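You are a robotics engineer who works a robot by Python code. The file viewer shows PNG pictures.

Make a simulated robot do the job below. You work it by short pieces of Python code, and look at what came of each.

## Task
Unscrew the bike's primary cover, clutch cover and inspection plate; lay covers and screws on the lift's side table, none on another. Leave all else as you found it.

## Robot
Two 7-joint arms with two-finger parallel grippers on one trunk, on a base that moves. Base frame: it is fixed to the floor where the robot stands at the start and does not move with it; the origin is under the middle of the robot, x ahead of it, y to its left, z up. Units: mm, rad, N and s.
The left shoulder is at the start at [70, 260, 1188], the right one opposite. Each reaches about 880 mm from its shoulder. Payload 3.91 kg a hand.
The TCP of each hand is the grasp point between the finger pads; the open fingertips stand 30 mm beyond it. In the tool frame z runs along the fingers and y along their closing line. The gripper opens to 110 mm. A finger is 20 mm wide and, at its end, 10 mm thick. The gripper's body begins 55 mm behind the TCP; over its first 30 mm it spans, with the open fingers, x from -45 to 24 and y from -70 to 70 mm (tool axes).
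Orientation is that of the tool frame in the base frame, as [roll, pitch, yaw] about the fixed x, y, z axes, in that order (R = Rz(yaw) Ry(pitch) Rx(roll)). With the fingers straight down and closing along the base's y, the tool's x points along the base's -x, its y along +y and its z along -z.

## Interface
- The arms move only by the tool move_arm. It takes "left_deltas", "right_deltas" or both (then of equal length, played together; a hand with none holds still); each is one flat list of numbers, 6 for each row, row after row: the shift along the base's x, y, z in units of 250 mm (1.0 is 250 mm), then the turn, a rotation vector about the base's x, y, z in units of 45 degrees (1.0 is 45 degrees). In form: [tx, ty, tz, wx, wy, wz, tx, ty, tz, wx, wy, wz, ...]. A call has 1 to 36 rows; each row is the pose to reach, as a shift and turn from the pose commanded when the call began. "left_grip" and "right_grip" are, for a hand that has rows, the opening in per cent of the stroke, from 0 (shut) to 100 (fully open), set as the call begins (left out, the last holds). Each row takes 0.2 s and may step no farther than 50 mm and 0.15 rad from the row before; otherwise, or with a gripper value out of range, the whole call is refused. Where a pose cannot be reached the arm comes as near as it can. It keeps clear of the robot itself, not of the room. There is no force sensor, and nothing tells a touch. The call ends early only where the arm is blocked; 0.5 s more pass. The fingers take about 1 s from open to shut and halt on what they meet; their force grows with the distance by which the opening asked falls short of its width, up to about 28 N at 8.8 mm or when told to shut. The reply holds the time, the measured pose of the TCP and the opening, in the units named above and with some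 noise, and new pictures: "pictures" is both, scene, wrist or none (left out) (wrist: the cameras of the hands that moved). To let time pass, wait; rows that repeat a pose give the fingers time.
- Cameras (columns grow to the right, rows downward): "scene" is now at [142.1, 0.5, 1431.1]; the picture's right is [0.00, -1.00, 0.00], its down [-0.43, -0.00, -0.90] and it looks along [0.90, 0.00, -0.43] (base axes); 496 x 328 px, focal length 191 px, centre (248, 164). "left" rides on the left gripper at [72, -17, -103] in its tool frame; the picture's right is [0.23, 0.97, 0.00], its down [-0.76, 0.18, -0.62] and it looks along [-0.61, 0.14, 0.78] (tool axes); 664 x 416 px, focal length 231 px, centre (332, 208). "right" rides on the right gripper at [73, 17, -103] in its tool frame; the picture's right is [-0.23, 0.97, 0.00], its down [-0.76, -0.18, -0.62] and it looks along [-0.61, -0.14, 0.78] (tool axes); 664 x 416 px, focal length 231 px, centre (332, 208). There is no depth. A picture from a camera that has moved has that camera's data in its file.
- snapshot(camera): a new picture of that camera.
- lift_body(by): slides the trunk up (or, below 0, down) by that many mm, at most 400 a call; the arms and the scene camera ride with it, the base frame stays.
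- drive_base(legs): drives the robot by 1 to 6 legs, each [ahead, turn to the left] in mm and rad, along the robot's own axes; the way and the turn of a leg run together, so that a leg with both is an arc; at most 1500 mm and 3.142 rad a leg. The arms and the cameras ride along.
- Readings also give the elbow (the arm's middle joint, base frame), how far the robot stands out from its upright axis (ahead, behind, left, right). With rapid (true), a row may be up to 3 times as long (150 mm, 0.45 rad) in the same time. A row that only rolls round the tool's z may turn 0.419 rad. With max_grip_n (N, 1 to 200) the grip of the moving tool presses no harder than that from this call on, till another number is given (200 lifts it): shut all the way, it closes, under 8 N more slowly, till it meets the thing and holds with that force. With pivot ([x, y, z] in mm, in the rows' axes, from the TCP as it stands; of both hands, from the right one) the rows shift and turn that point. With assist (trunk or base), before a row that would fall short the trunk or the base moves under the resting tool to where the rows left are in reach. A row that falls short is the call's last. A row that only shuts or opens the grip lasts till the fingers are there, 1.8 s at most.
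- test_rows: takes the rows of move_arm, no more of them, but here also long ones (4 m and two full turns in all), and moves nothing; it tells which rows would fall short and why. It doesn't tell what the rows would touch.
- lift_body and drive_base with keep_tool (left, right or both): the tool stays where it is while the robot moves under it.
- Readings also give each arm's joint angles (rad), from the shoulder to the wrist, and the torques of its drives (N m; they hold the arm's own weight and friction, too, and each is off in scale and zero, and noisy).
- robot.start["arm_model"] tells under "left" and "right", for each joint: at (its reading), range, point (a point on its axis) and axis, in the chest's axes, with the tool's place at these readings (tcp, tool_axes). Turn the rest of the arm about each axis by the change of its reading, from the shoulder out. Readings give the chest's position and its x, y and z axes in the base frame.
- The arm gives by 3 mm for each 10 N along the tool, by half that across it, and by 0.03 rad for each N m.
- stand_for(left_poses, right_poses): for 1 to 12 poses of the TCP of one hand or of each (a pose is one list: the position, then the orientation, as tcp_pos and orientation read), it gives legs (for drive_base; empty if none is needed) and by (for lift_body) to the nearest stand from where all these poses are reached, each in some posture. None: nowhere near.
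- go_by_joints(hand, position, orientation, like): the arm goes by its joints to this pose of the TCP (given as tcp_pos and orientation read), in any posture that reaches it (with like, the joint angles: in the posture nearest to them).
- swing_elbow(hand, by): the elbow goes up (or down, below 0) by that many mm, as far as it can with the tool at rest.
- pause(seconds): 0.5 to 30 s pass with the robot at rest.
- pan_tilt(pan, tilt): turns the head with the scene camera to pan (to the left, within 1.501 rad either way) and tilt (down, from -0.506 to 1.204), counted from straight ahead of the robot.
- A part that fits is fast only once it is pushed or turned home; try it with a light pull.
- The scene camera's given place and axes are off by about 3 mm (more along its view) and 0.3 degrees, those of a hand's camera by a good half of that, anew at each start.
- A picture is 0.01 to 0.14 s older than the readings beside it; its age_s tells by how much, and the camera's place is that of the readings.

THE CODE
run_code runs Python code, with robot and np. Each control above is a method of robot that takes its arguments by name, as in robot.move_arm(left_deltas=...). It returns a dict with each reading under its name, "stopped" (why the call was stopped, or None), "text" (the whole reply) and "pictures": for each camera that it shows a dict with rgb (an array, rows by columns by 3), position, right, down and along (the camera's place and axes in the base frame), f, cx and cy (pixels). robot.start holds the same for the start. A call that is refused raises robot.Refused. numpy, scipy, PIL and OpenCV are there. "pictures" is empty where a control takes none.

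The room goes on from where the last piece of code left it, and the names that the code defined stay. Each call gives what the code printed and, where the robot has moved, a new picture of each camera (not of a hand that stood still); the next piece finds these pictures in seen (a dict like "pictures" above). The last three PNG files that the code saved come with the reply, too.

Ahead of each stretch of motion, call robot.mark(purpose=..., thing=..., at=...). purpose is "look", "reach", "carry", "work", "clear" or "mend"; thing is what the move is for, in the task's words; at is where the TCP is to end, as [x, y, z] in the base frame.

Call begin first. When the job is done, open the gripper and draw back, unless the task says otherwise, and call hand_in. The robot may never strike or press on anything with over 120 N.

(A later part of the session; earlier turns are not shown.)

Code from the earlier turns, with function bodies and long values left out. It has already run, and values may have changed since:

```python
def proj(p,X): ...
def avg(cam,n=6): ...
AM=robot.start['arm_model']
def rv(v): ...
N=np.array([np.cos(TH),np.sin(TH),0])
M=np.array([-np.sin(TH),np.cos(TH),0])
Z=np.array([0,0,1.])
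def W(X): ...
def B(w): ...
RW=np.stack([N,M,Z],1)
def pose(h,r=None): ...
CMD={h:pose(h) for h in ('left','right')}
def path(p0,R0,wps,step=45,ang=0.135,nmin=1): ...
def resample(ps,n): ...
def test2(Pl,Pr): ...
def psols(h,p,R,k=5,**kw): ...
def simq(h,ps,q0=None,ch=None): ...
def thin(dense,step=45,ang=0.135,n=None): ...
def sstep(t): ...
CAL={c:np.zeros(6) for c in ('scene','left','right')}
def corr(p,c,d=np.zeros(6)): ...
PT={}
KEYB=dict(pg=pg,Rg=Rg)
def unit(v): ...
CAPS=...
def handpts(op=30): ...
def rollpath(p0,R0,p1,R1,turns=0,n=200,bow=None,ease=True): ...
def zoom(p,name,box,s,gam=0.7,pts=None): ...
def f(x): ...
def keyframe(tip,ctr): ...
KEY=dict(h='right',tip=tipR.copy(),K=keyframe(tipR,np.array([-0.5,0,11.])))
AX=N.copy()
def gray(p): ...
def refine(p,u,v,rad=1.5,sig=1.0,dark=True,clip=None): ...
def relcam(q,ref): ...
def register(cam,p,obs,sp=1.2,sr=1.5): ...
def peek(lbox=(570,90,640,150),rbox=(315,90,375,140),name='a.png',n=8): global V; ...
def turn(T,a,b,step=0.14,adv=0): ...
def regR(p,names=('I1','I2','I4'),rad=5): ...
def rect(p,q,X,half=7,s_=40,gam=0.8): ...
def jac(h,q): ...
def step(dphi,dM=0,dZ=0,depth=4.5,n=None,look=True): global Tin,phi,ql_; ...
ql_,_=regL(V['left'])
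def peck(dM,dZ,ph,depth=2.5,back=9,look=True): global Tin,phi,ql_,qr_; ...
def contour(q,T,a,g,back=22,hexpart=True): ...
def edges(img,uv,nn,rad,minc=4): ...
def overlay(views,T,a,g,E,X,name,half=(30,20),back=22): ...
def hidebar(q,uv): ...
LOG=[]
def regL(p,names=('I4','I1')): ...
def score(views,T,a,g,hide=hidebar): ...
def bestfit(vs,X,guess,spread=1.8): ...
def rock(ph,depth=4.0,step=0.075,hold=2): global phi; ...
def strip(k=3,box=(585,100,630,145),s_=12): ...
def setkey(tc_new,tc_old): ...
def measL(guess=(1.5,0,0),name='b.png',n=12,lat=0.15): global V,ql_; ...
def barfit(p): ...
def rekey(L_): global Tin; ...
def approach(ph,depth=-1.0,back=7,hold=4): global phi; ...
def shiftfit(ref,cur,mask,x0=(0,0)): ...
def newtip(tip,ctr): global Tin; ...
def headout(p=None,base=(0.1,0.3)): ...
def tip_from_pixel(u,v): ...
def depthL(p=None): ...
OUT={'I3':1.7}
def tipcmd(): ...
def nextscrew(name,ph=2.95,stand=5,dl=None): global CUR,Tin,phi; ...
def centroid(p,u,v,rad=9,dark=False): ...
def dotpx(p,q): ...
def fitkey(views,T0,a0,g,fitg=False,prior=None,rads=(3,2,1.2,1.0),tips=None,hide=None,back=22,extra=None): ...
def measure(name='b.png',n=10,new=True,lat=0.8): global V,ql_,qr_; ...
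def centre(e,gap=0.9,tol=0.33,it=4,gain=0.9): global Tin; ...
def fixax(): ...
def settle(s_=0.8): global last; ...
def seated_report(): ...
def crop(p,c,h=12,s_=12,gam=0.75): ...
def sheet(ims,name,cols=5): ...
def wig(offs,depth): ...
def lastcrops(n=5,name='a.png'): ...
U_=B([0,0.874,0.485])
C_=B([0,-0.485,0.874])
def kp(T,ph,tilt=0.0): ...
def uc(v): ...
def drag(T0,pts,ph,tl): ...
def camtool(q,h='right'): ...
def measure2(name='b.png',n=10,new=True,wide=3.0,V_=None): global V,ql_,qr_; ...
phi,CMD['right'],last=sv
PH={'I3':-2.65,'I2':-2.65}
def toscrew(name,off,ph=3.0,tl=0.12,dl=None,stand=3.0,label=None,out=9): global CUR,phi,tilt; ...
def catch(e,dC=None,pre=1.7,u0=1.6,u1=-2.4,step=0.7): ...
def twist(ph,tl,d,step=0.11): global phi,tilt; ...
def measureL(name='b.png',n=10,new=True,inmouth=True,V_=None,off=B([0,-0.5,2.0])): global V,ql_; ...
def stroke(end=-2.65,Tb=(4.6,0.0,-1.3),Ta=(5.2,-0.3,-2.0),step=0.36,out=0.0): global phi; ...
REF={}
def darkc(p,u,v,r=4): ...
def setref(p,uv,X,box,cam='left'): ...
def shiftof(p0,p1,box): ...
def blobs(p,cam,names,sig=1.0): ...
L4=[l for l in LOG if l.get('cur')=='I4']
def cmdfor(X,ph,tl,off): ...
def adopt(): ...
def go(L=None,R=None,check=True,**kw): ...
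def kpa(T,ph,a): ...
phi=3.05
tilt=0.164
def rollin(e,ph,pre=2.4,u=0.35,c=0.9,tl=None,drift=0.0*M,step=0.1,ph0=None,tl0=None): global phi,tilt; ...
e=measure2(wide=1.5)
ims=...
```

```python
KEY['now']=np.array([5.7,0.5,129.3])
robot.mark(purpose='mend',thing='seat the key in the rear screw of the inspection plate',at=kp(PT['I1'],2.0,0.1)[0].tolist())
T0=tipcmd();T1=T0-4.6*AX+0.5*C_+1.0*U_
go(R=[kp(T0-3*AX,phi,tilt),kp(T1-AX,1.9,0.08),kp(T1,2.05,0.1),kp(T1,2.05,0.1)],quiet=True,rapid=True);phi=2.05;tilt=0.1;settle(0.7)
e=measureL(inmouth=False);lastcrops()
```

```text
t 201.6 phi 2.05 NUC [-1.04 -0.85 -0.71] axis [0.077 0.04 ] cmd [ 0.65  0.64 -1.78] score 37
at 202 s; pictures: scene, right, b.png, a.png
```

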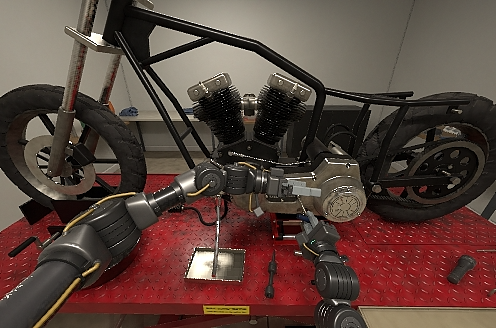

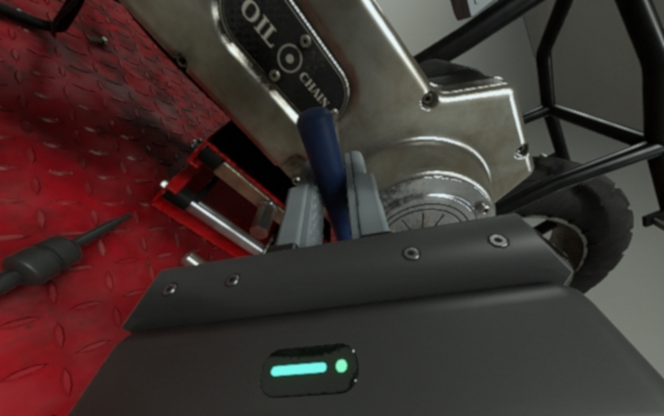

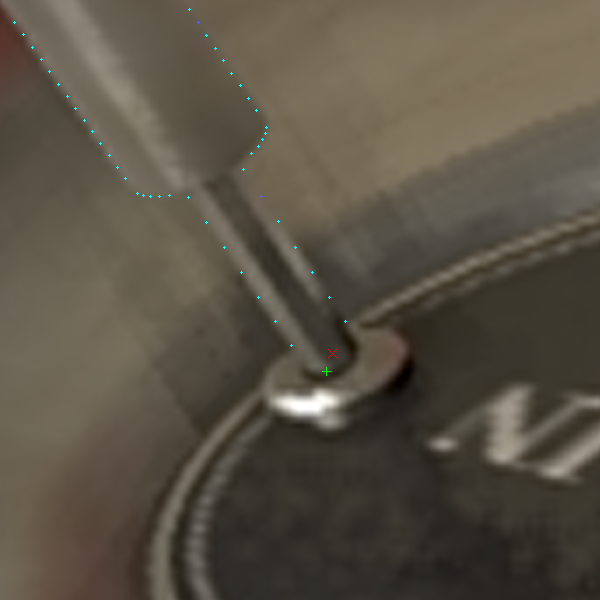

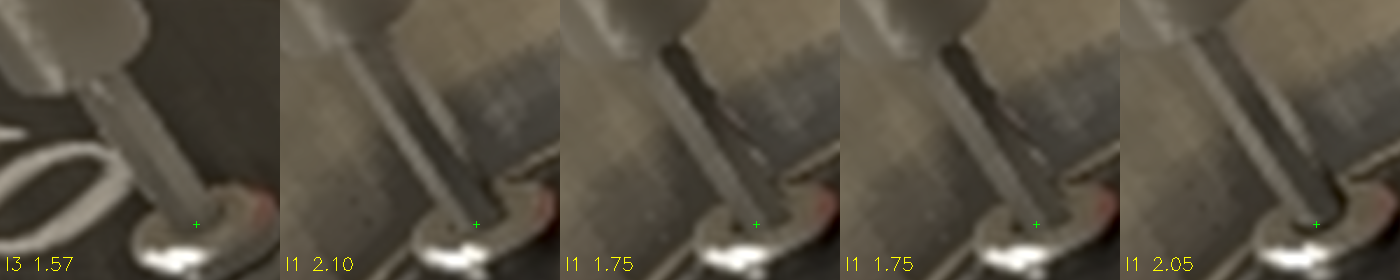

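```python
for l in LOG[-24:]:
    k=l.get('cur','I2');Tc=l['cmd'][0]+l['cmd'][1]@np.array([2.5,3,131.1])
    print(k,l['t'],'phi %.2f'%l['phi'],'cmdN %.1f'%((Tc-PT[k])@N),'px',proj(l['ql'],PT[k]).round(1),'tq',l['r']['right_joint torques'],'poseN %.1f'%((pose('right',l['r'])[0]-l['cmd'][0])@N))
```

```text
I2 140.8 phi 1.55 cmdN 4.2 px [615.6 130.2] tq [12.66, -5.98, 0.46, 5.06, -1.35, 1.06, 0.24] poseN -2.0
I2 142.6 phi 1.55 cmdN 2.8 px [614.7 130.2] tq [11.7, -5.19, 0.33, 5.12, -1.21, 0.83, 0.28] poseN -0.3
I2 145.5 phi 0.45 cmdN 4.4 px [615.7 130.2] tq [12.18, -4.27, 1.27, 4.53, -1.38, 0.72, 0.29] poseN -1.8
I2 148.7 phi 3.00 cmdN -1.9 px [612.7 130.5] tq [10.27, -3.54, -0.18, 6.81, -0.19, 0.99, 0.26] poseN 0.9
I2 151.6 phi 3.00 cmdN 2.1 px [612.6 130.1] tq [9.64, -2.6, 0.47, 6.09, 0.59, 0.78, 0.26] poseN 2.8
I2 154.7 phi 1.90 cmdN 5.8 px [614.8 130.3] tq [12.64, -6.07, -0.25, 5.45, -1.9, 0.99, 0.26] poseN -1.4
I2 158.3 phi -2.65 cmdN 4.5 px [614.4 130.5] tq [13.66, -1.68, 3.74, 4.18, -0.45, 0.88, 0.23] poseN -0.6
I4 163.3 phi 3.00 cmdN -2.8 px [615.3 130.9] tq [10.72, -3.44, 0.15, 6.28, -0.24, 0.98, 0.24] poseN 3.0
I4 166.4 phi 3.00 cmdN 1.0 px [615.1 130.8] tq [10.48, -2.57, 0.64, 5.89, 0.22, 0.78, 0.29] poseN 1.9
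I4 168.3 phi 2.45 cmdN 2.0 px [616.7 130.7] tq [11.17, -4.9, -0.5, 5.21, -1.15, 0.77, 0.23] poseN 1.9
I4 170.5 phi 1.90 cmdN 3.5 px [617.2 130.5] tq [12.02, -6.4, -0.53, 4.66, -1.9, 0.72, 0.27] poseN 0.4
I4 172.0 phi 2.04 cmdN 4.7 px [617.5 130.5] tq [12.36, -5.65, 0.05, 4.37, -1.51, 0.88, 0.26] poseN -0.7
I4 175.8 phi -2.65 cmdN 4.5 px [618.  129.9] tq [14.19, -1.59, 4.16, 3.2, -0.41, 0.99, 0.24] poseN -1.9
I1 182.5 phi 3.00 cmdN -2.8 px [613.7 126.7] tq [9.77, -2.74, -1.97, 6.65, 0.06, 0.99, 0.27] poseN 0.7
I1 185.1 phi 3.00 cmdN 3.2 px [612.7 131.7] tq [10.16, -2.88, -1.46, 5.65, 0.66, 0.79, 0.26] poseN -0.9
I1 187.1 phi 3.00 cmdN 1.6 px [611.4 131.9] tq [8.85, -2.62, -1.88, 5.91, 0.4, 0.51, 0.26] poseN 2.8
I1 188.4 phi 2.45 cmdN 2.5 px [612.6 131.7] tq [9.96, -4.01, -2.95, 5.55, -0.62, 0.84, 0.26] poseN 0.6
I1 190.8 phi 1.90 cmdN 4.2 px [613.  131.8] tq [10.43, -5.33, -2.29, 5.08, -1.31, 0.76, 0.28] poseN -1.5
I1 193.6 phi 3.05 cmdN -0.7 px [611.3 131.9] tq [9.76, -3.64, -2.95, 6.69, 0.03, 0.99, 0.25] poseN 0.1
I1 194.4 phi 2.25 cmdN 5.1 px [611.4 131.9] tq [9.7, -3.84, -3.04, 6.7, -0.02, 0.98, 0.26] poseN -5.0
I1 198.2 phi 2.10 cmdN 5.0 px [612.9 131.8] tq [10.4, -4.95, -2.84, 5.67, -0.75, 0.87, 0.27] poseN -1.8
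I1 199.9 phi 1.75 cmdN 5.3 px [613.6 131.6] tq [10.97, -4.95, -2.07, 5.45, -0.91, 0.98, 0.3] poseN -2.5
I1 199.9 phi 1.75 cmdN 5.3 px [613.6 131.6] tq [10.97, -4.95, -2.07, 5.45, -0.91, 0.98, 0.3] poseN -2.5
I1 201.6 phi 2.05 cmdN 0.9 px [611.6 132. ] tq [9.79, -4.41, -2.22, 6.66, -0.53, 0.96, 0.26] poseN 0.7
at 202 s; pictures: none, as the robot has not moved
```

```python
T0=tipcmd()+0.62*C_
go(R=drag(T0,[(0,0.8),(0.6,1.0),(1.6,1.0),(2.3,1.0),(2.3,0.4),(2.3,-0.2),(2.3,-0.8),(2.3,-1.4),(2.3,-2.0),(2.3,-2.6)],phi,tilt),quiet=True);settle(0.5)
e=measureL();lastcrops();print(proj(ql_,PT['I1']),last['right_joint torques'])
ims=[crop(l['V']['left'],proj(l['ql'],PT['I1'])+[-1,-1],h=10,s_=20,gam=0.6) for l in (LOG[-1],LOG[-2])]+[crop(l['V']['left'],proj(l['ql'],PT['I4'])+[-1,-1],h=10,s_=20,gam=0.6) for l in L4[1:2]];sheet(ims,'c.png',3)
```

```text
t 204.3 phi 2.05 NUC [-0.43 -0.29 -0.26] axis [0.096 0.049] cmd [ 2.95 -1.96 -1.16] score 40
[611.26303102 131.79731392] [10.05, -4.02, -1.76, 6.62, -0.28, 0.92, 0.29]
at 204 s; pictures: scene, b.png, a.png, c.png
```

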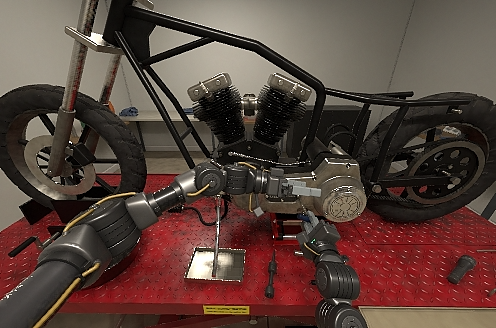

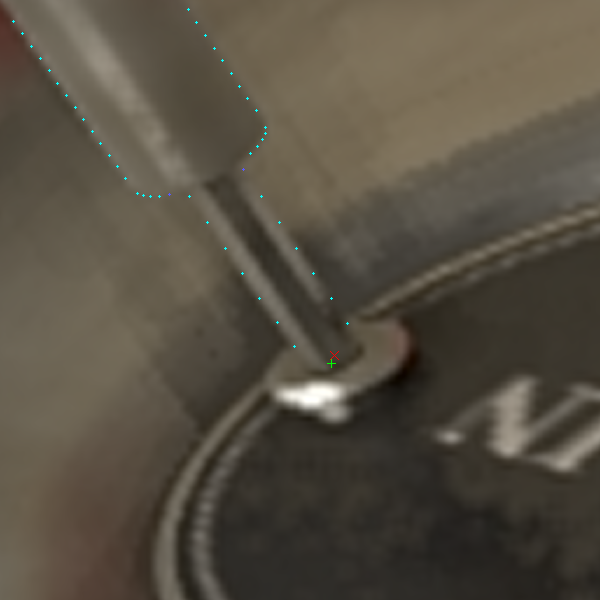

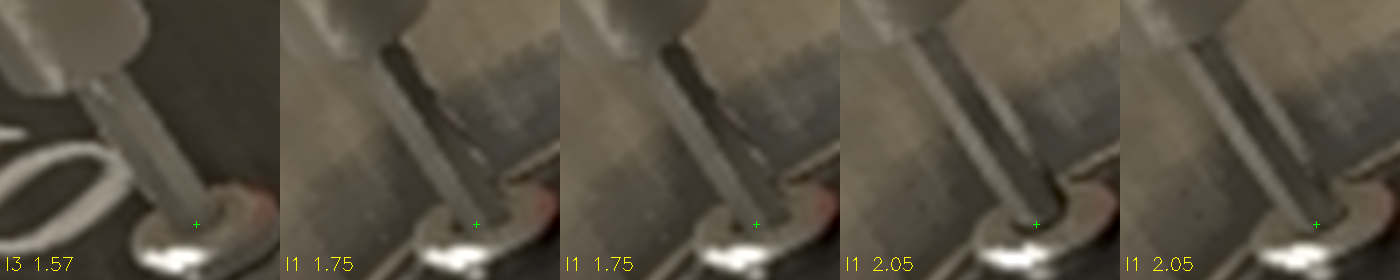

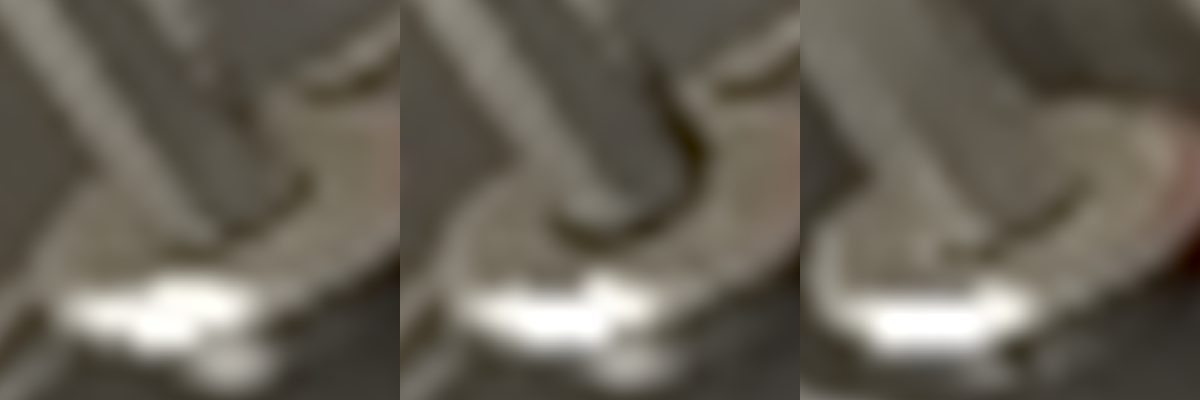

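```python
robot.mark(purpose='work',thing='rear screw of the inspection plate',at=kp(PT['I1'],1.5)[0].tolist())
T0=tipcmd();go(R=[kp(T0+1.0*AX,phi,tilt)]+[kp(T0+(1.0+0.5*t)*AX+0.3*t*C_,phi-0.55*t,tilt-0.04*t) for t in (0.2,0.4,0.6,0.8,1)],quiet=True);phi-=0.55;tilt-=0.04;settle(0.5)
e=measureL();lastcrops();print(proj(ql_,PT['I1']),last['right_joint torques'])
ims=[crop(l['V']['left'],proj(l['ql'],PT['I1'])+[-1,-1],h=10,s_=20,gam=0.6) for l in (LOG[-1],LOG[-2])]+[crop(l['V']['left'],proj(l['ql'],PT['I4'])+[-1,-1],h=10,s_=20,gam=0.6) for l in L4[2:3]];sheet(ims,'c.png',3)
```

```text
t 206.4 phi 1.50 NUC [ 1.23 -0.29 -0.01] axis [0.059 0.043] cmd [ 4.45 -1.96 -0.86] score 35
[611.63320924 131.78095649] [9.65, -4.75, -1.81, 6.23, -0.6, 0.75, 0.28]
at 206 s; pictures: scene, right, b.png, a.png, c.png
```

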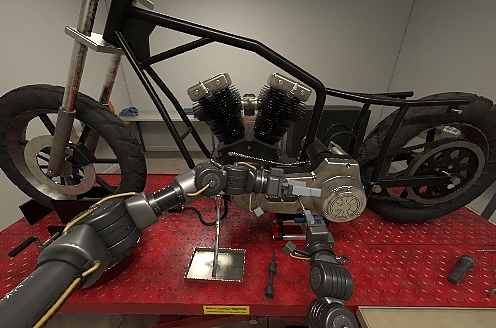

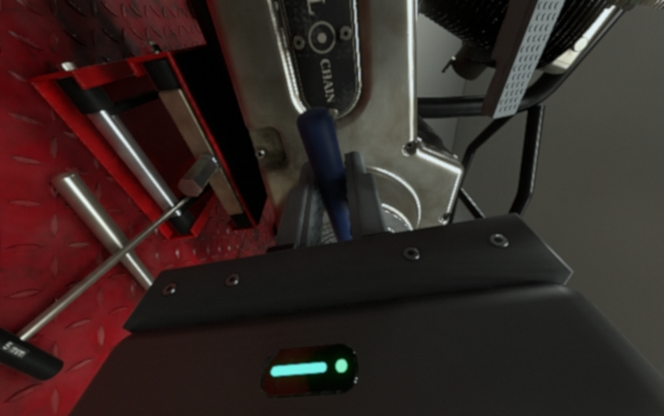

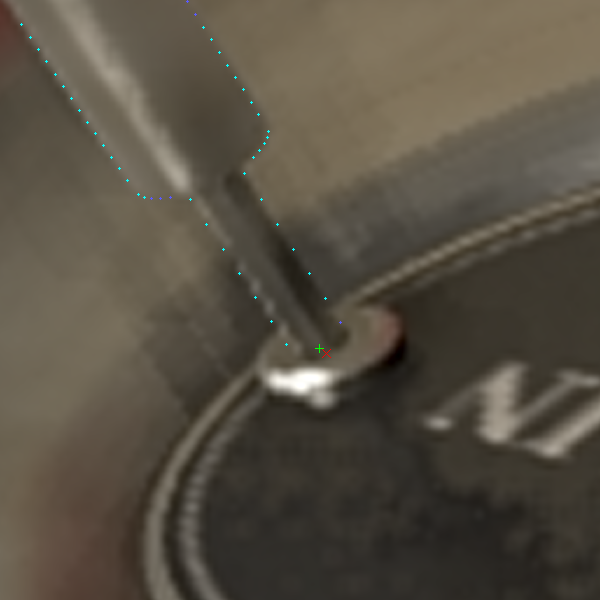

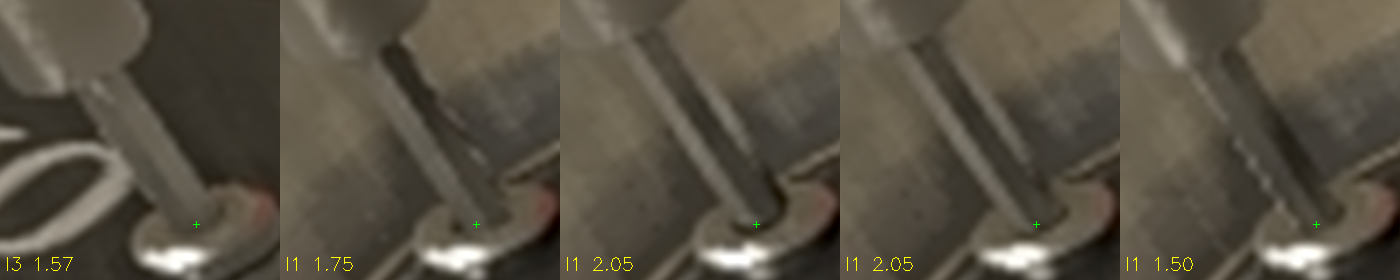

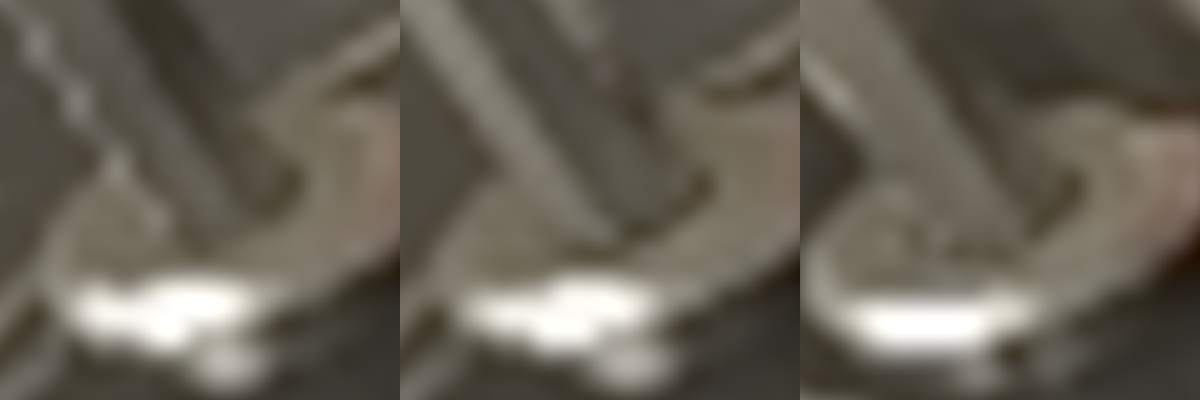

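```python
T0=tipcmd();T1=T0+2.8*AX+1.2*U_
P=[kp(T0+(T1-T0)*t,phi,tilt*(1-t)) for t in (0.5,1)]
Tb=PT['I1']+B([6.4,0.3,-1.6])
P+=[kp(T1+(Tb-T1)*t,1.5-4.15*t) for t in [0.03,0.08]+list(np.linspace(0.08,1,12)[1:])]
go(R=P,rapid=True,quiet=True);phi=-2.65;tilt=0;settle(0.5)
e=measureL();print(proj(ql_,PT['I1']),last['right_joint torques'])
ims=[]
for l in (LOG[-3],LOG[-1]):
    t=crop(l['V']['left'],proj(l['ql'],PT['I1'])+[0,1],h=14,s_=20,gam=0.7)
    for x in range(0,560,40): t[:,x]=t[:,x]*0.8+50;t[x]=t[x]*0.8+50
    ims.append(t)
sheet(ims,'a.png',2)
```

```text
t 210.4 phi -2.65 NUC [ 0.63 -0.28  0.19] axis [-0.003 -0.014] cmd [ 6.4  -0.51 -1.37] score 25
[613.53890992 131.65069221] [13.07, 0.01, 3.18, 4.2, -0.31, 1.09, 0.26]
at 210 s; pictures: scene, right, b.png, a.png
```

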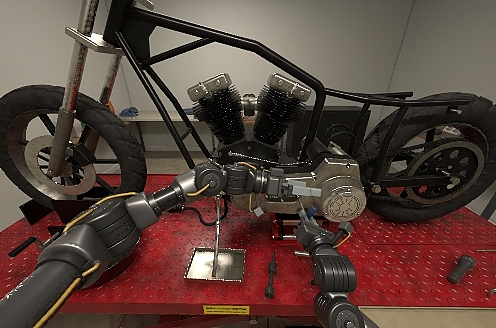

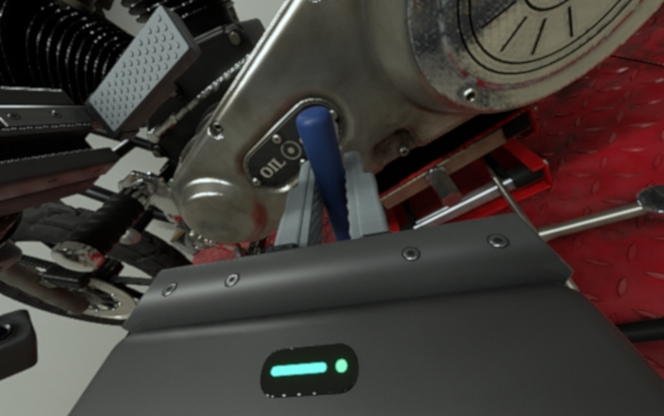

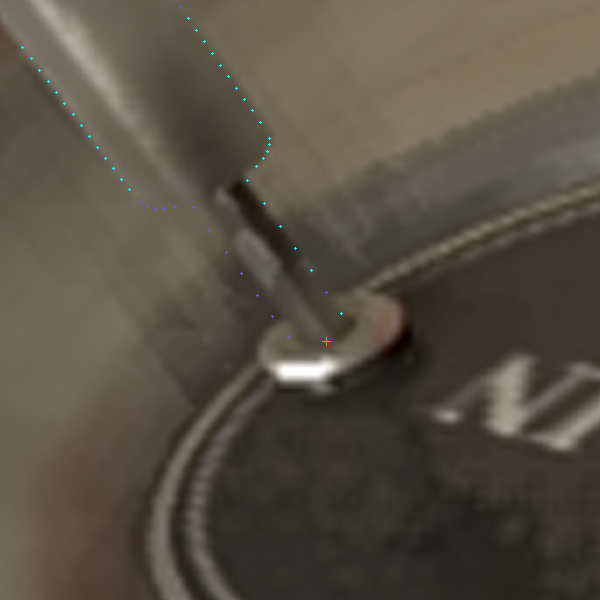

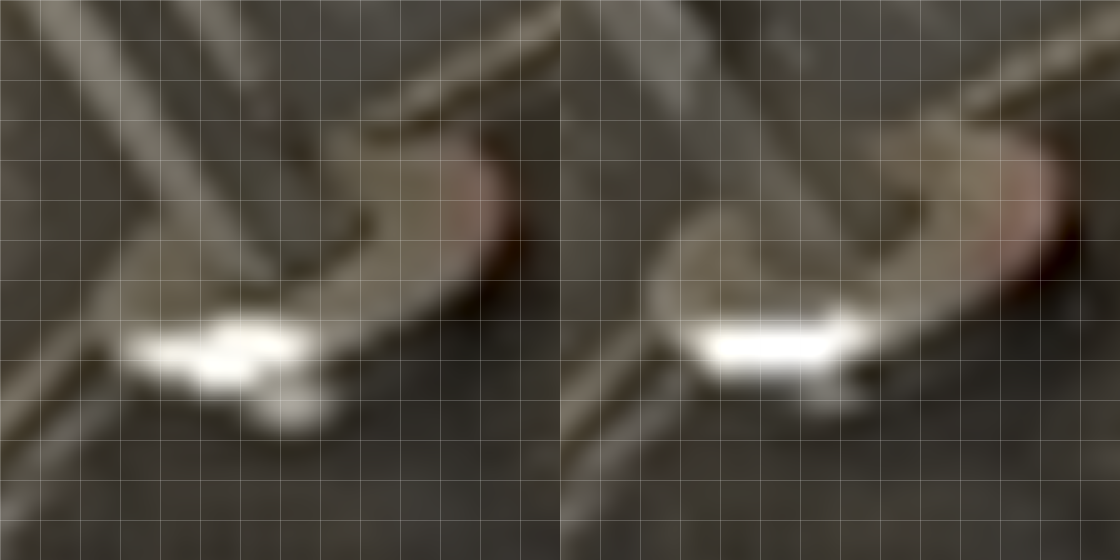

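```python
OUT['I1']=0.55;PH['I1']=-2.65
np.set_printoptions(precision=3,suppress=True,linewidth=170)
for k,v in KEYB.items():
    if isinstance(v,tuple) and len(v)==2 and np.shape(v[1])==(3,3): print(k,W(v[0]),'\n',(RW.T@v[1]).round(2))
    else: print(k,v)
print(CAPS);print(last['left_joint angles'] if 'left_joint angles' in last else last.keys())
```

```text
pg [808.472 327.898 755.248]
Rg [[ 0.756  0.095  0.648]
 [ 0.14  -0.99  -0.018]
 [ 0.639  0.105 -0.762]]
cmd [853.434 173.556 755.577] 
 [[ 0.77 -0.09  0.63]
 [ 0.   -0.99 -0.14]
 [ 0.64  0.1  -0.76]]
kc [15.017  2.075 46.595]
KL [[ 0.742  0.659 -0.128]
 [ 0.005  0.185  0.983]
 [ 0.671 -0.729  0.134]]
hand_left [748.268 -13.083 969.282] 
 [[-0.23  0.9   0.36]
 [ 0.44  0.43 -0.79]
 [-0.87 -0.02 -0.5 ]]
hand_right [751.352 -43.76  932.076] 
 [[ 0.08 -0.2   0.98]
 [-0.21  0.95  0.22]
 [-0.98 -0.22  0.04]]
[((817, 109, 784), (846, 107, 785), 8), ((846, 107, 785), (956, 107, 886), 9), ((956, 107, 886), (1010, 108, 932), 9), ((1010, 108, 932), (1020, 111, 1007), 16), ((945, 80, 1052), (1040, 80, 1052), 22), ((980, 177, 1075), (1070, 177, 1075), 16)]
[1.41, 0.178, -1.265, 1.311, -0.471, 0.419, 1.662]
at 210 s; pictures: none, as the robot has not moved
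```

```python
pR=avg('right',10);qr_,o=blobs(pR,'right',['P4','P5','P1'])
pt,Rt=camtool(qr_);tt=Rt.T@(PT['I1']+0.6*N-0.3*U_-pt);print(tt)
KEY['now']=np.array([tt[0],tt[1],129.3]);Kn=keyframe(KEY['now'],KEY['ctr'])
pl,Rl=KEYB['hand_left'];Kw=Rl@KEYB['KL'];cw=pl+Rl@KEYB['kc']
Rr=Kw@Kn.T;pr=cw-Rr@KEY['ctr'];print(W(cw),W(pr),'\n',RW.T@Rr, '\n',RW.T@Kw)
p0,R0=CMD['right'];Pr=[(p0-d*AX,R0) for d in (4,9,16)]
dense,roll=rollpath(p0-16*AX,R0,pr,Rr);print(roll)
Pr+=thin(dense,step=45,ang=0.33)
pre=pl-70*Rl[:,2]
ql=np.array(last['left_joint angles']);S=psols if False else None
dl,roll=rollpath(*CMD['left'],pre,Rl,bow=B([-20,30,30]));print(roll)
Pl=thin(dl,step=45,ang=0.2,n=len(Pr)-1)
print(len(Pl),len(Pr))
for q,e_,er in simq('left',Pl+path(pre,Rl,[(pl,Rl)]))[::2]: print(q,round(e_,1))
for q,e_,er in simq('right',Pr)[::3]: print(q,round(e_,1))
print(test2(Pl,Pr))
n=max(len(Pl),len(Pr));hp=handpts(40)
print([round(np.min(np.linalg.norm((a[0]+hp@a[1].T)[:,None]-(b[0]+hp@b[1].T)[None],axis=2))) for a,b in zip(resample(Pl,n),resample(Pr,n))],last['left_gripper_width'],last['right_gripper_width'])
```

```text
[  5.356  -0.347 126.892]
[763.48  -42.354 933.049] [754.082 -45.341 930.812] 
 [[ 0.131 -0.25   0.959]
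 [-0.185  0.945  0.271]
 [-0.974 -0.213  0.078]] 
 [[ 0.076 -0.247  0.966]
 [-0.2    0.945  0.257]
 [-0.977 -0.213  0.022]]
2.437050038971819
0.2243303210531528
10 11
[ 1.429  0.268 -1.261  1.485 -0.503  0.285  1.702] 0.0
[ 1.421  0.426 -1.263  1.737 -0.539  0.135  1.737] 0.0
[ 1.397  0.569 -1.276  1.933 -0.56   0.031  1.74 ] 0.0
[ 1.358  0.698 -1.299  2.088 -0.572 -0.064  1.707] 0.0
[ 1.304  0.795 -1.339  2.201 -0.582 -0.191  1.631] 0.0
[ 1.26   0.685 -1.396  2.146 -0.59  -0.364  1.553] 0.0
[ 0.456  0.337 -0.818  2.106  0.91  -0.863 -2.726] 0.0
[ 0.406  0.334 -0.809  2.147  0.885 -0.83  -2.433] 0.0
[ 0.26   0.203 -0.857  2.117  0.828 -0.616 -1.587] 0.0
[ 0.127  0.092 -0.897  2.024  0.721 -0.393 -0.692] 0.0
every row is in reach
[57, 70, 73, 86, 78, 72, 74, 79, 70, 42, 34] 109.8 15.9
at 210 s; pictures: scene
```

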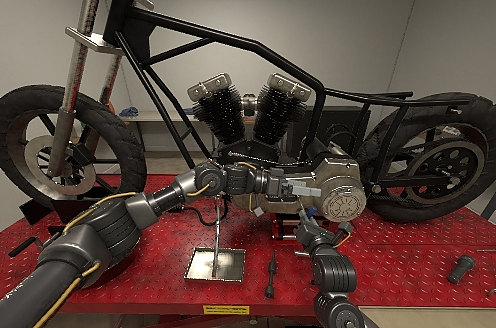

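```python
robot.mark(purpose='carry',thing='3 mm key, to the left hand',at=pr.tolist())
go(L=[Pl[0]]*0+Pl,R=Pr,lg=32,rapid=True);settle(0.5)
pL=avg('left',6);q=corr(pL,CAL['left'])
pm,Rm=pose('right');ends=[pm+Rm@(KEY['ctr']+s_*Kn[:,0]) for s_ in (-44,0,44)]+[pm+Rm@KEY['now']]
zoom(pL,'a.png',(130,0,560,330),3,pts=[proj(q,x) for x in ends])
```

```text
t=213.3 stopped=None
 left W=[ 725.4   44.7 1003.9] err=[ 2.3  2.5 -0.2] rot=[-0.001 -0.     0.001] grip=34.8 q=[ 1.28  0.77 -1.36  2.22 -0.62 -0.32  1.59]
 right W=[754.  -43.4 931.7] err=[-0.1  1.9  0.9] rot=[-0.016 -0.009  0.002] grip=15.9 q=[ 0.11  0.09 -0.88  2.01  0.65 -0.35 -0.38]
at 214 s; pictures: scene, right, left, a.png
```

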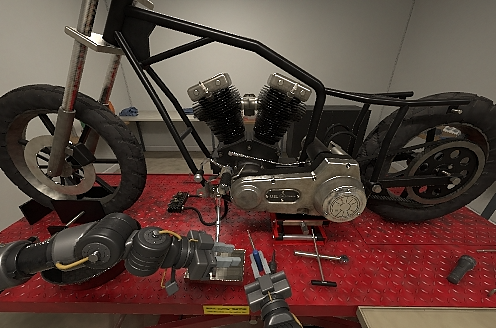

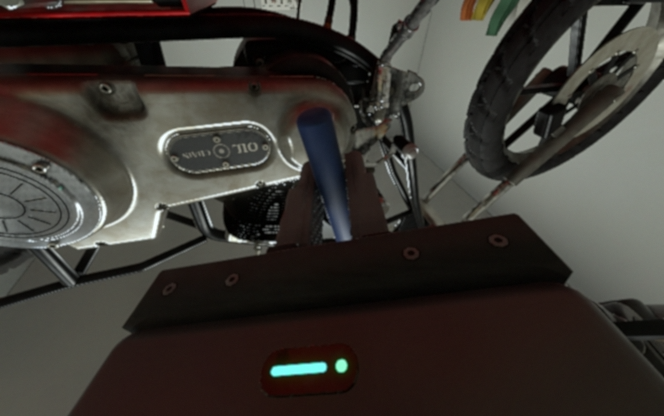

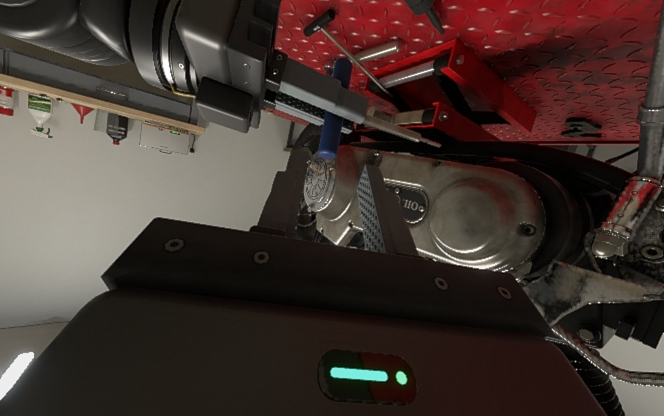

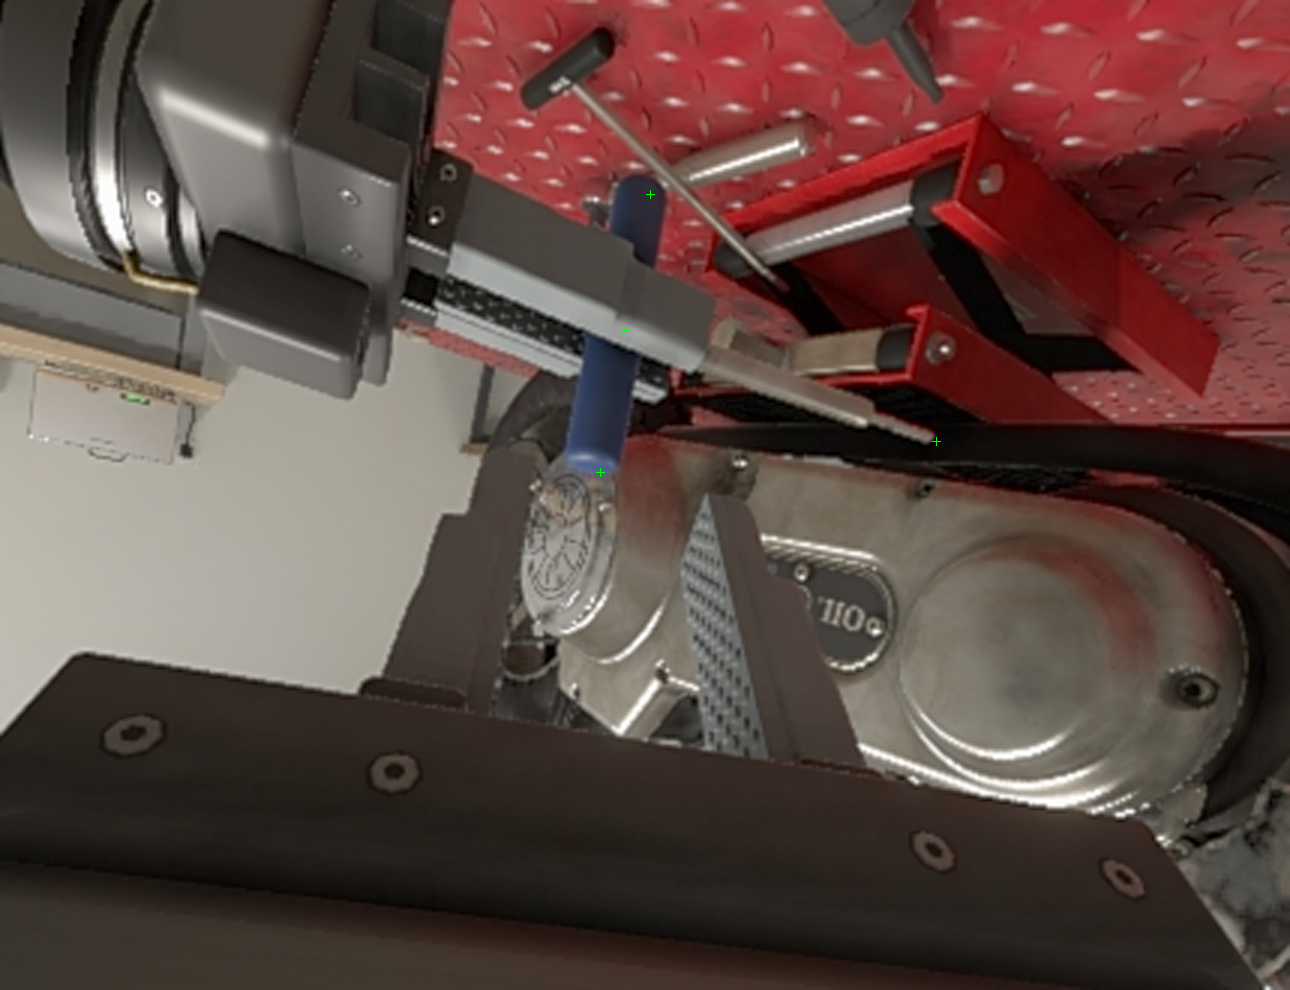

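```python
pl2=pl-2.5*Kw[:,2]-B([1.0,1.0,0])
robot.mark(purpose='reach',thing='3 mm key, with the left hand',at=pl2.tolist())
go(L=path(*CMD['left'],[(pl2-18*Rl[:,2],Rl),(pl2,Rl)],step=28),quiet=True)
go(L=[CMD['left']],lg=0,quiet=True);print(last['left_gripper_width'])
assert 13<last['left_gripper_width']<18
robot.mark(purpose='clear',thing='3 mm key',at=(CMD['right'][0]-35*CMD['right'][1][:,2]).tolist())
go(R=[CMD['right']],rg=28,quiet=True)
def fp(T,ph,a=None):
    """pose with the fingertips' centre at T"""
    a=AX if a is None else unit(a);x=unit(-Z+a*(a@Z));R=np.stack([x,np.cross(a,x),a],1)@rv(Z*ph)
    return T-30*R[:,2],R
pr0,Rr0=CMD['right'];pw=pl2+B([52,73,61])
Pr=[(pr0-18*Rr0[:,2],Rr0),(pr0-34*Rr0[:,2],Rr0)]
pe,Re=fp(PT['I2']+B([-22,0.8,-2]),3.0)
dense,roll=rollpath(*Pr[-1],pe,Re,bow=B([-15,-35,-10]));print(roll)
Pr+=thin(dense,step=40,ang=0.3)+[(pe,Re)]
Pl=[CMD['left']]*2+[(pl2+(pw-pl2)*sstep(t),Rl) for t in (0.25,0.5,0.75,1)]
n=len(Pr);print([round(np.min(np.linalg.norm((a[0]+np.vstack([hp,KEYB['kc']+np.outer(np.linspace(0,121,8),KEYB['KL'][:,2]),KEYB['kc']+np.outer([-44,44],KEYB['KL'][:,0])])@a[1].T)[:,None]-(b[0]+hp@b[1].T)[None],axis=2))) for a,b in zip(resample(Pl,n),Pr)])
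print(test2(Pl,Pr),simq('right',Pr)[-1])
```

```text
15.6
-3.0785269779934845
[15, 21, 25, 46, 88, 118, 120, 110, 108, 105, 106, 108, 102, 102]
every row is in reach (array([ 0.782,  0.307, -1.229,  1.683,  1.04 , -0.802, -3.002]), np.float64(5.097411423740652e-06), np.float64(4.334581833045422e-08))
at 216 s; pictures: scene, right, left
```

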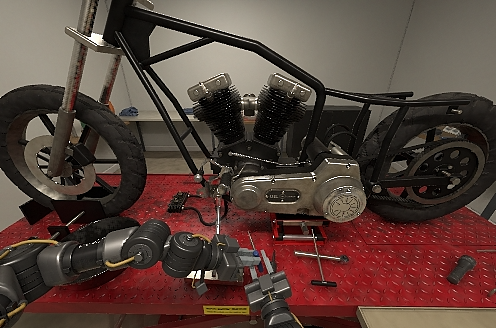

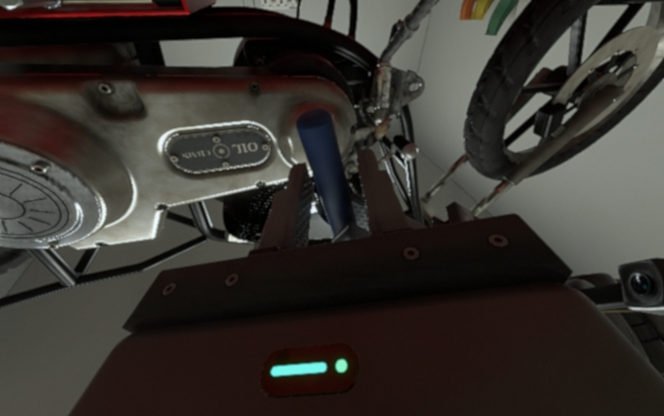

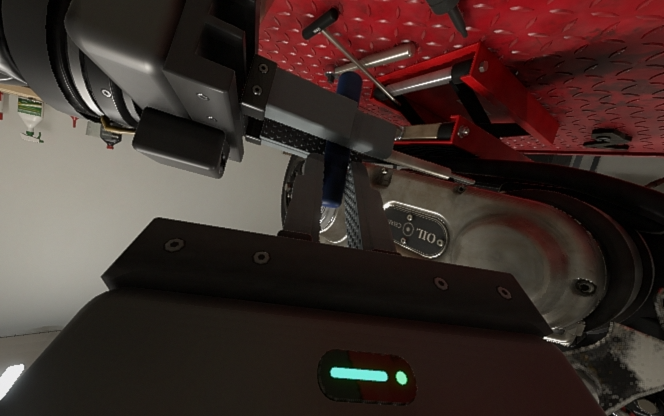

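```python
print(np.array(AM['right']['range']).T)
pe,Re=fp(PT['I2']+B([-22,0.8,-2]),3.2)
Pr=[(pr0-18*Rr0[:,2],Rr0),(pr0-34*Rr0[:,2],Rr0)]
dense,roll=rollpath(*Pr[-1],pe,Re,turns=1,bow=B([-15,-35,-10]));print(roll)
Pr+=thin(dense,step=40,ang=0.3)+[(pe,Re)]
print(test2(Pl,Pr));qe=simq('right',Pr)[-1][0];print(qe)
n=len(Pr);kpts=np.vstack([hp,KEYB['kc']+np.outer(np.linspace(0,121,8),KEYB['KL'][:,2]),KEYB['kc']+np.outer([-44,44],KEYB['KL'][:,0])])
print([round(np.min(np.linalg.norm((a[0]+kpts@a[1].T)[:,None]-(b[0]+hp@b[1].T)[None],axis=2))) for a,b in zip(resample(Pl,n),Pr)])
for q,e_,er in simq('right',[fp(PT['I2'],ph) for ph in np.arange(3.2,-3.3,-0.4)],qe): print(q,round(e_,1),round(er,3))
```

```text
[[-1.152 -0.401 -2.566  0.035 -1.466 -2.007 -3.002]
 [ 2.967  2.566  2.566  2.513  1.466  2.007  3.002]]
3.404658329186102
every row is in reach
[ 0.345 -0.289 -0.184  1.749  0.318 -0.496  2.833]
[15, 21, 15, 46, 78, 101, 118, 108, 99, 90, 83, 99, 111, 101, 101]
[ 0.402 -0.282 -0.163  1.671  0.304 -0.478  2.86 ] 0.0 0.0
[ 0.418 -0.2   -0.27   1.667  0.385 -0.496  2.538] 0.0 0.0
[ 0.442 -0.121 -0.377  1.662  0.465 -0.519  2.217] 0.0 0.0
[ 0.474 -0.045 -0.485  1.656  0.542 -0.546  1.896] 0.0 0.0
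[ 0.512  0.026 -0.594  1.65   0.617 -0.577  1.573] 0.0 0.0
[ 0.557  0.092 -0.704  1.643  0.687 -0.611  1.25 ] 0.0 0.0
[ 0.607  0.152 -0.816  1.635  0.753 -0.648  0.925] 0.0 0.0
[ 0.662  0.204 -0.929  1.628  0.815 -0.687  0.598] 0.0 0.0
[ 0.721  0.25  -1.043  1.621  0.872 -0.729  0.271] 0.0 0.0
[ 0.784  0.288 -1.159  1.613  0.925 -0.773 -0.057] 0.0 0.0
[ 0.851  0.32  -1.277  1.606  0.974 -0.818 -0.384] 0.0 0.0
[ 0.92   0.344 -1.397  1.599  1.019 -0.866 -0.711] 0.0 0.0
[ 0.993  0.36  -1.52   1.592  1.059 -0.916 -1.035] 0.0 0.0
[ 1.07   0.37  -1.648  1.585  1.096 -0.97  -1.354] 0.0 0.0
[ 1.15   0.371 -1.782  1.58   1.126 -1.027 -1.664] 0.0 0.0
[ 1.236  0.364 -1.924  1.576  1.149 -1.09  -1.962] 0.0 0.0
[ 1.329  0.346 -2.078  1.574  1.157 -1.16  -2.236] 0.0 0.0
at 216 s; pictures: scene
```

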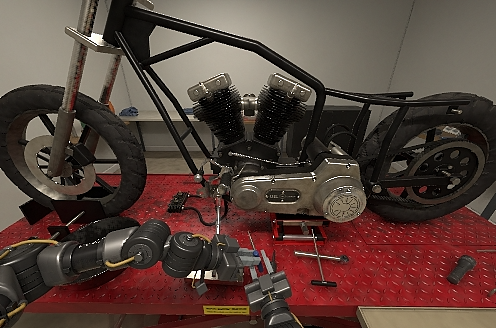

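```python
Pl=[CMD['left']]*3+[(pl2+(pw-pl2)*sstep(t),Rl) for t in (0.2,0.4,0.6,0.8,1)]
Pr[1]=(pr0-40*Rr0[:,2],Rr0)
robot.mark(purpose='reach',thing='bottom screw of the inspection plate',at=pe.tolist())
go(L=Pl,R=Pr,rg=18,rapid=True);settle(0.7);phi=3.2;CUR='I2'
REF.pop('left',None)
pR=avg('right',10);pL=avg('left',10)
qr_,o=blobs(pR,'right',['P4','P1','P2']);pt,Rt=camtool(qr_);print(W(pt+30*Rt[:,2]-PT['I2']),W(pt-CMD['right'][0]),W(Rt[:,2]))
Xs=[pt+Rt@np.array([x,s_*last['right_gripper_width']/2,30]) for x in (-10,10) for s_ in (-1,1)]
zoom(pR,'a.png',(260,80,420,240),6,pts=[proj(qr_,x) for x in Xs+[PT['I2']]])
ql_,o=blobs(pL,'left',[]);u=proj(ql_,PT['I2']);print(u);zoom(pL,'b.png',(int(u[0])-60,int(u[1])-40,int(u[0])+40,int(u[1])+40),9,pts=[proj(ql_,x) for x in Xs+[PT[k] for k in ('I1','I2','I3','I4')]])
```

```text
t=219.7 stopped=None
 left W=[ 797.3   60.  1029.8] err=[ 0.4  1.7 -0.4] rot=[-0.002  0.     0.001] grip=15.6 q=[ 1.37  0.75 -1.35  1.98 -0.65 -0.11  1.54]
 right W=[ 926.6 -138.7  991.6] err=[1.8 1.  0.1] rot=[-0.014  0.005 -0.002] grip=20.0 q=[ 0.39 -0.16 -0.35  1.74  0.46 -0.53  2.94]
[-20.241  -0.331   0.45 ] [ 1.759 -1.153  2.631] [ 1.     0.001 -0.006]
[364.867 165.198]
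at 220 s; pictures: scene, right, left, a.png, b.png
```

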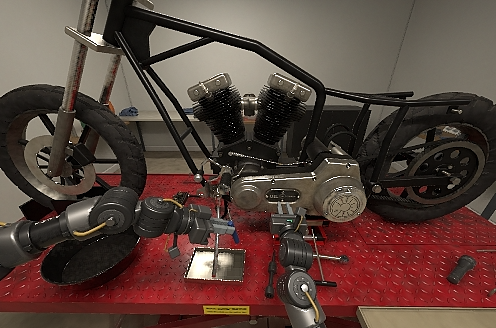

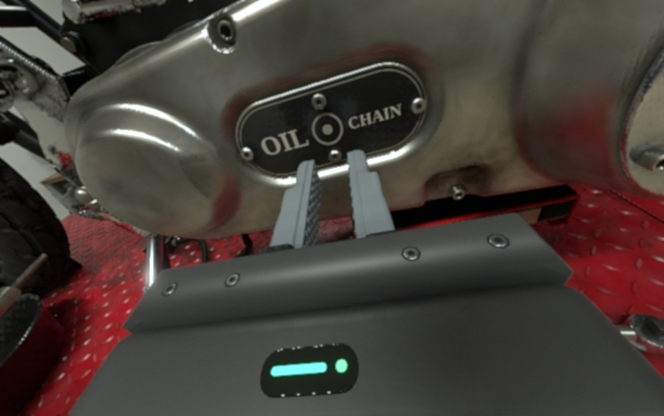

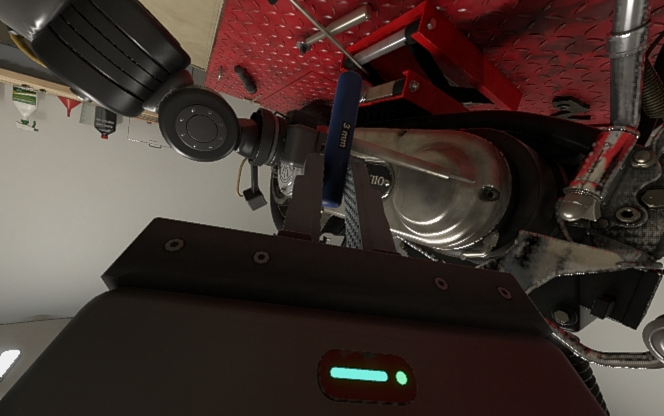

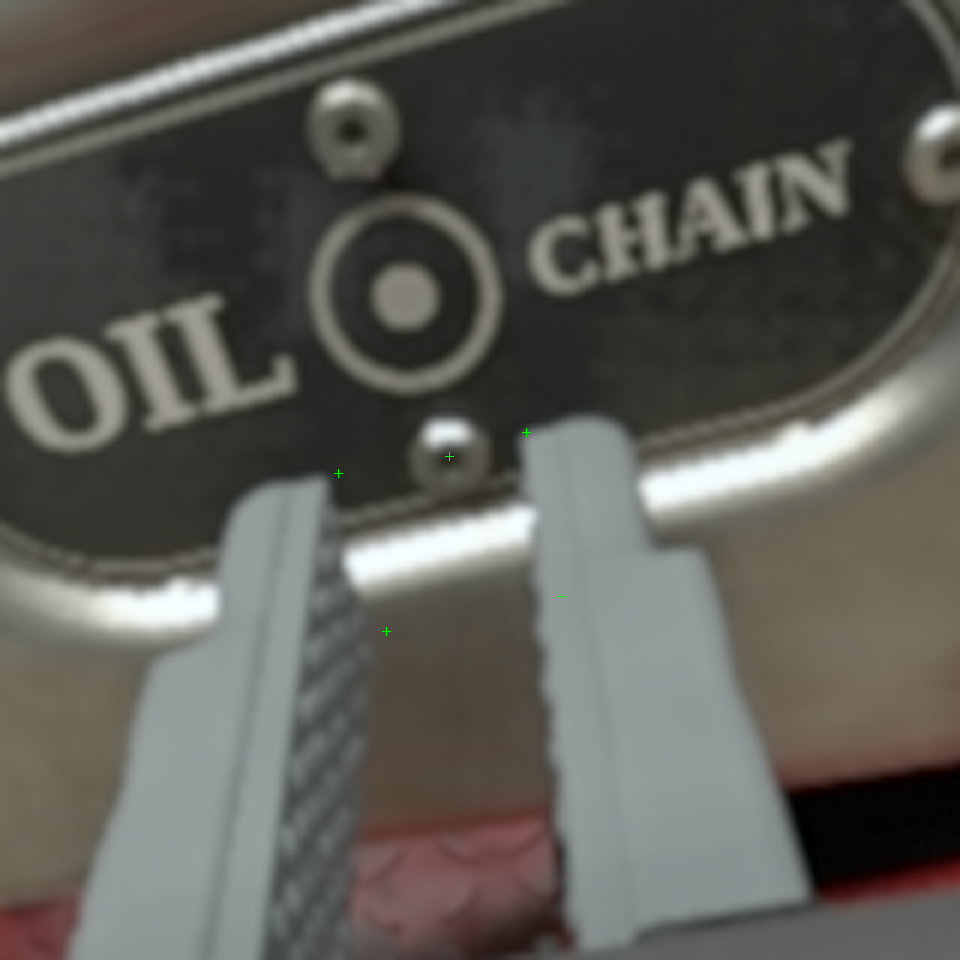

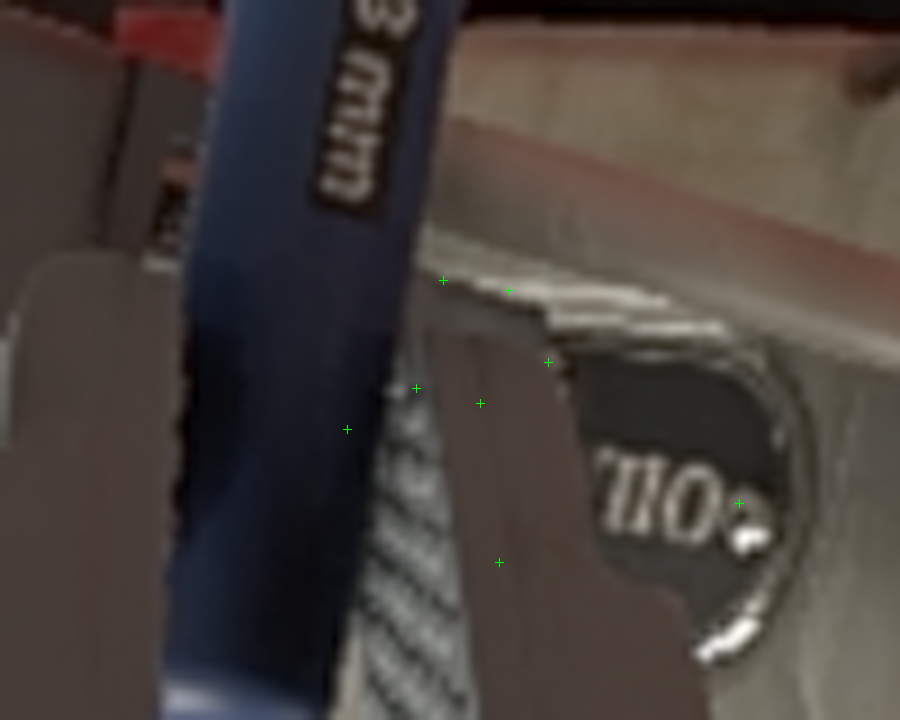

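```python
def ftip(): return CMD['right'][0]+30*CMD['right'][1][:,2]
FT=ftip()+B([23.3,-0.4,-0.4])
go(R=[fp(FT-d*AX,phi) for d in (10,3,0.5,-0.6,-0.6)],quiet=True);settle(0.5)
def fmeas(name='a.png',n=8,names=('P4','P1')):
    global pR,qr_
    pR=avg('right',n);qr_,o=blobs(pR,'right',[k for k in names]);pt,Rt=camtool(qr_);f_=pt+Rt@np.array([0,-0.8,30])
    print('t',last['time'],'phi %.2f'%phi,'fingertips',W(f_-PT[CUR]).round(2),'cmd',W(ftip()-PT[CUR]).round(1),'grip',last['right_gripper_width'],'tq',last['right_joint torques'])
    if name: zoom(pR,name,(280,110,400,230),6,pts=[proj(qr_,PT[CUR])])
    FL.append(dict(p=pR,q=qr_,phi=phi,cur=CUR,t=last['time']))
    return f_-PT[CUR]
FL=[];fmeas('a.png')
go(R=[CMD['right']],rg=0,quiet=True);fmeas('b.png')
```

```text
t 222.1 phi 3.20 fingertips [ 2.    0.11 -0.18] cmd [ 1.9  0.4 -2.4] grip 20.0 tq [14.12, -5.82, -1.9, 6.73, -0.72, 0.86, 0.26]
t 222.6 phi 3.20 fingertips [ 1.93 -0.3  -0.24] cmd [ 1.9  0.4 -2.4] grip 7.5 tq [13.86, -6.77, -2.02, 6.74, -0.68, 0.79, 0.22]
at 223 s; pictures: scene, right, a.png, b.png
```

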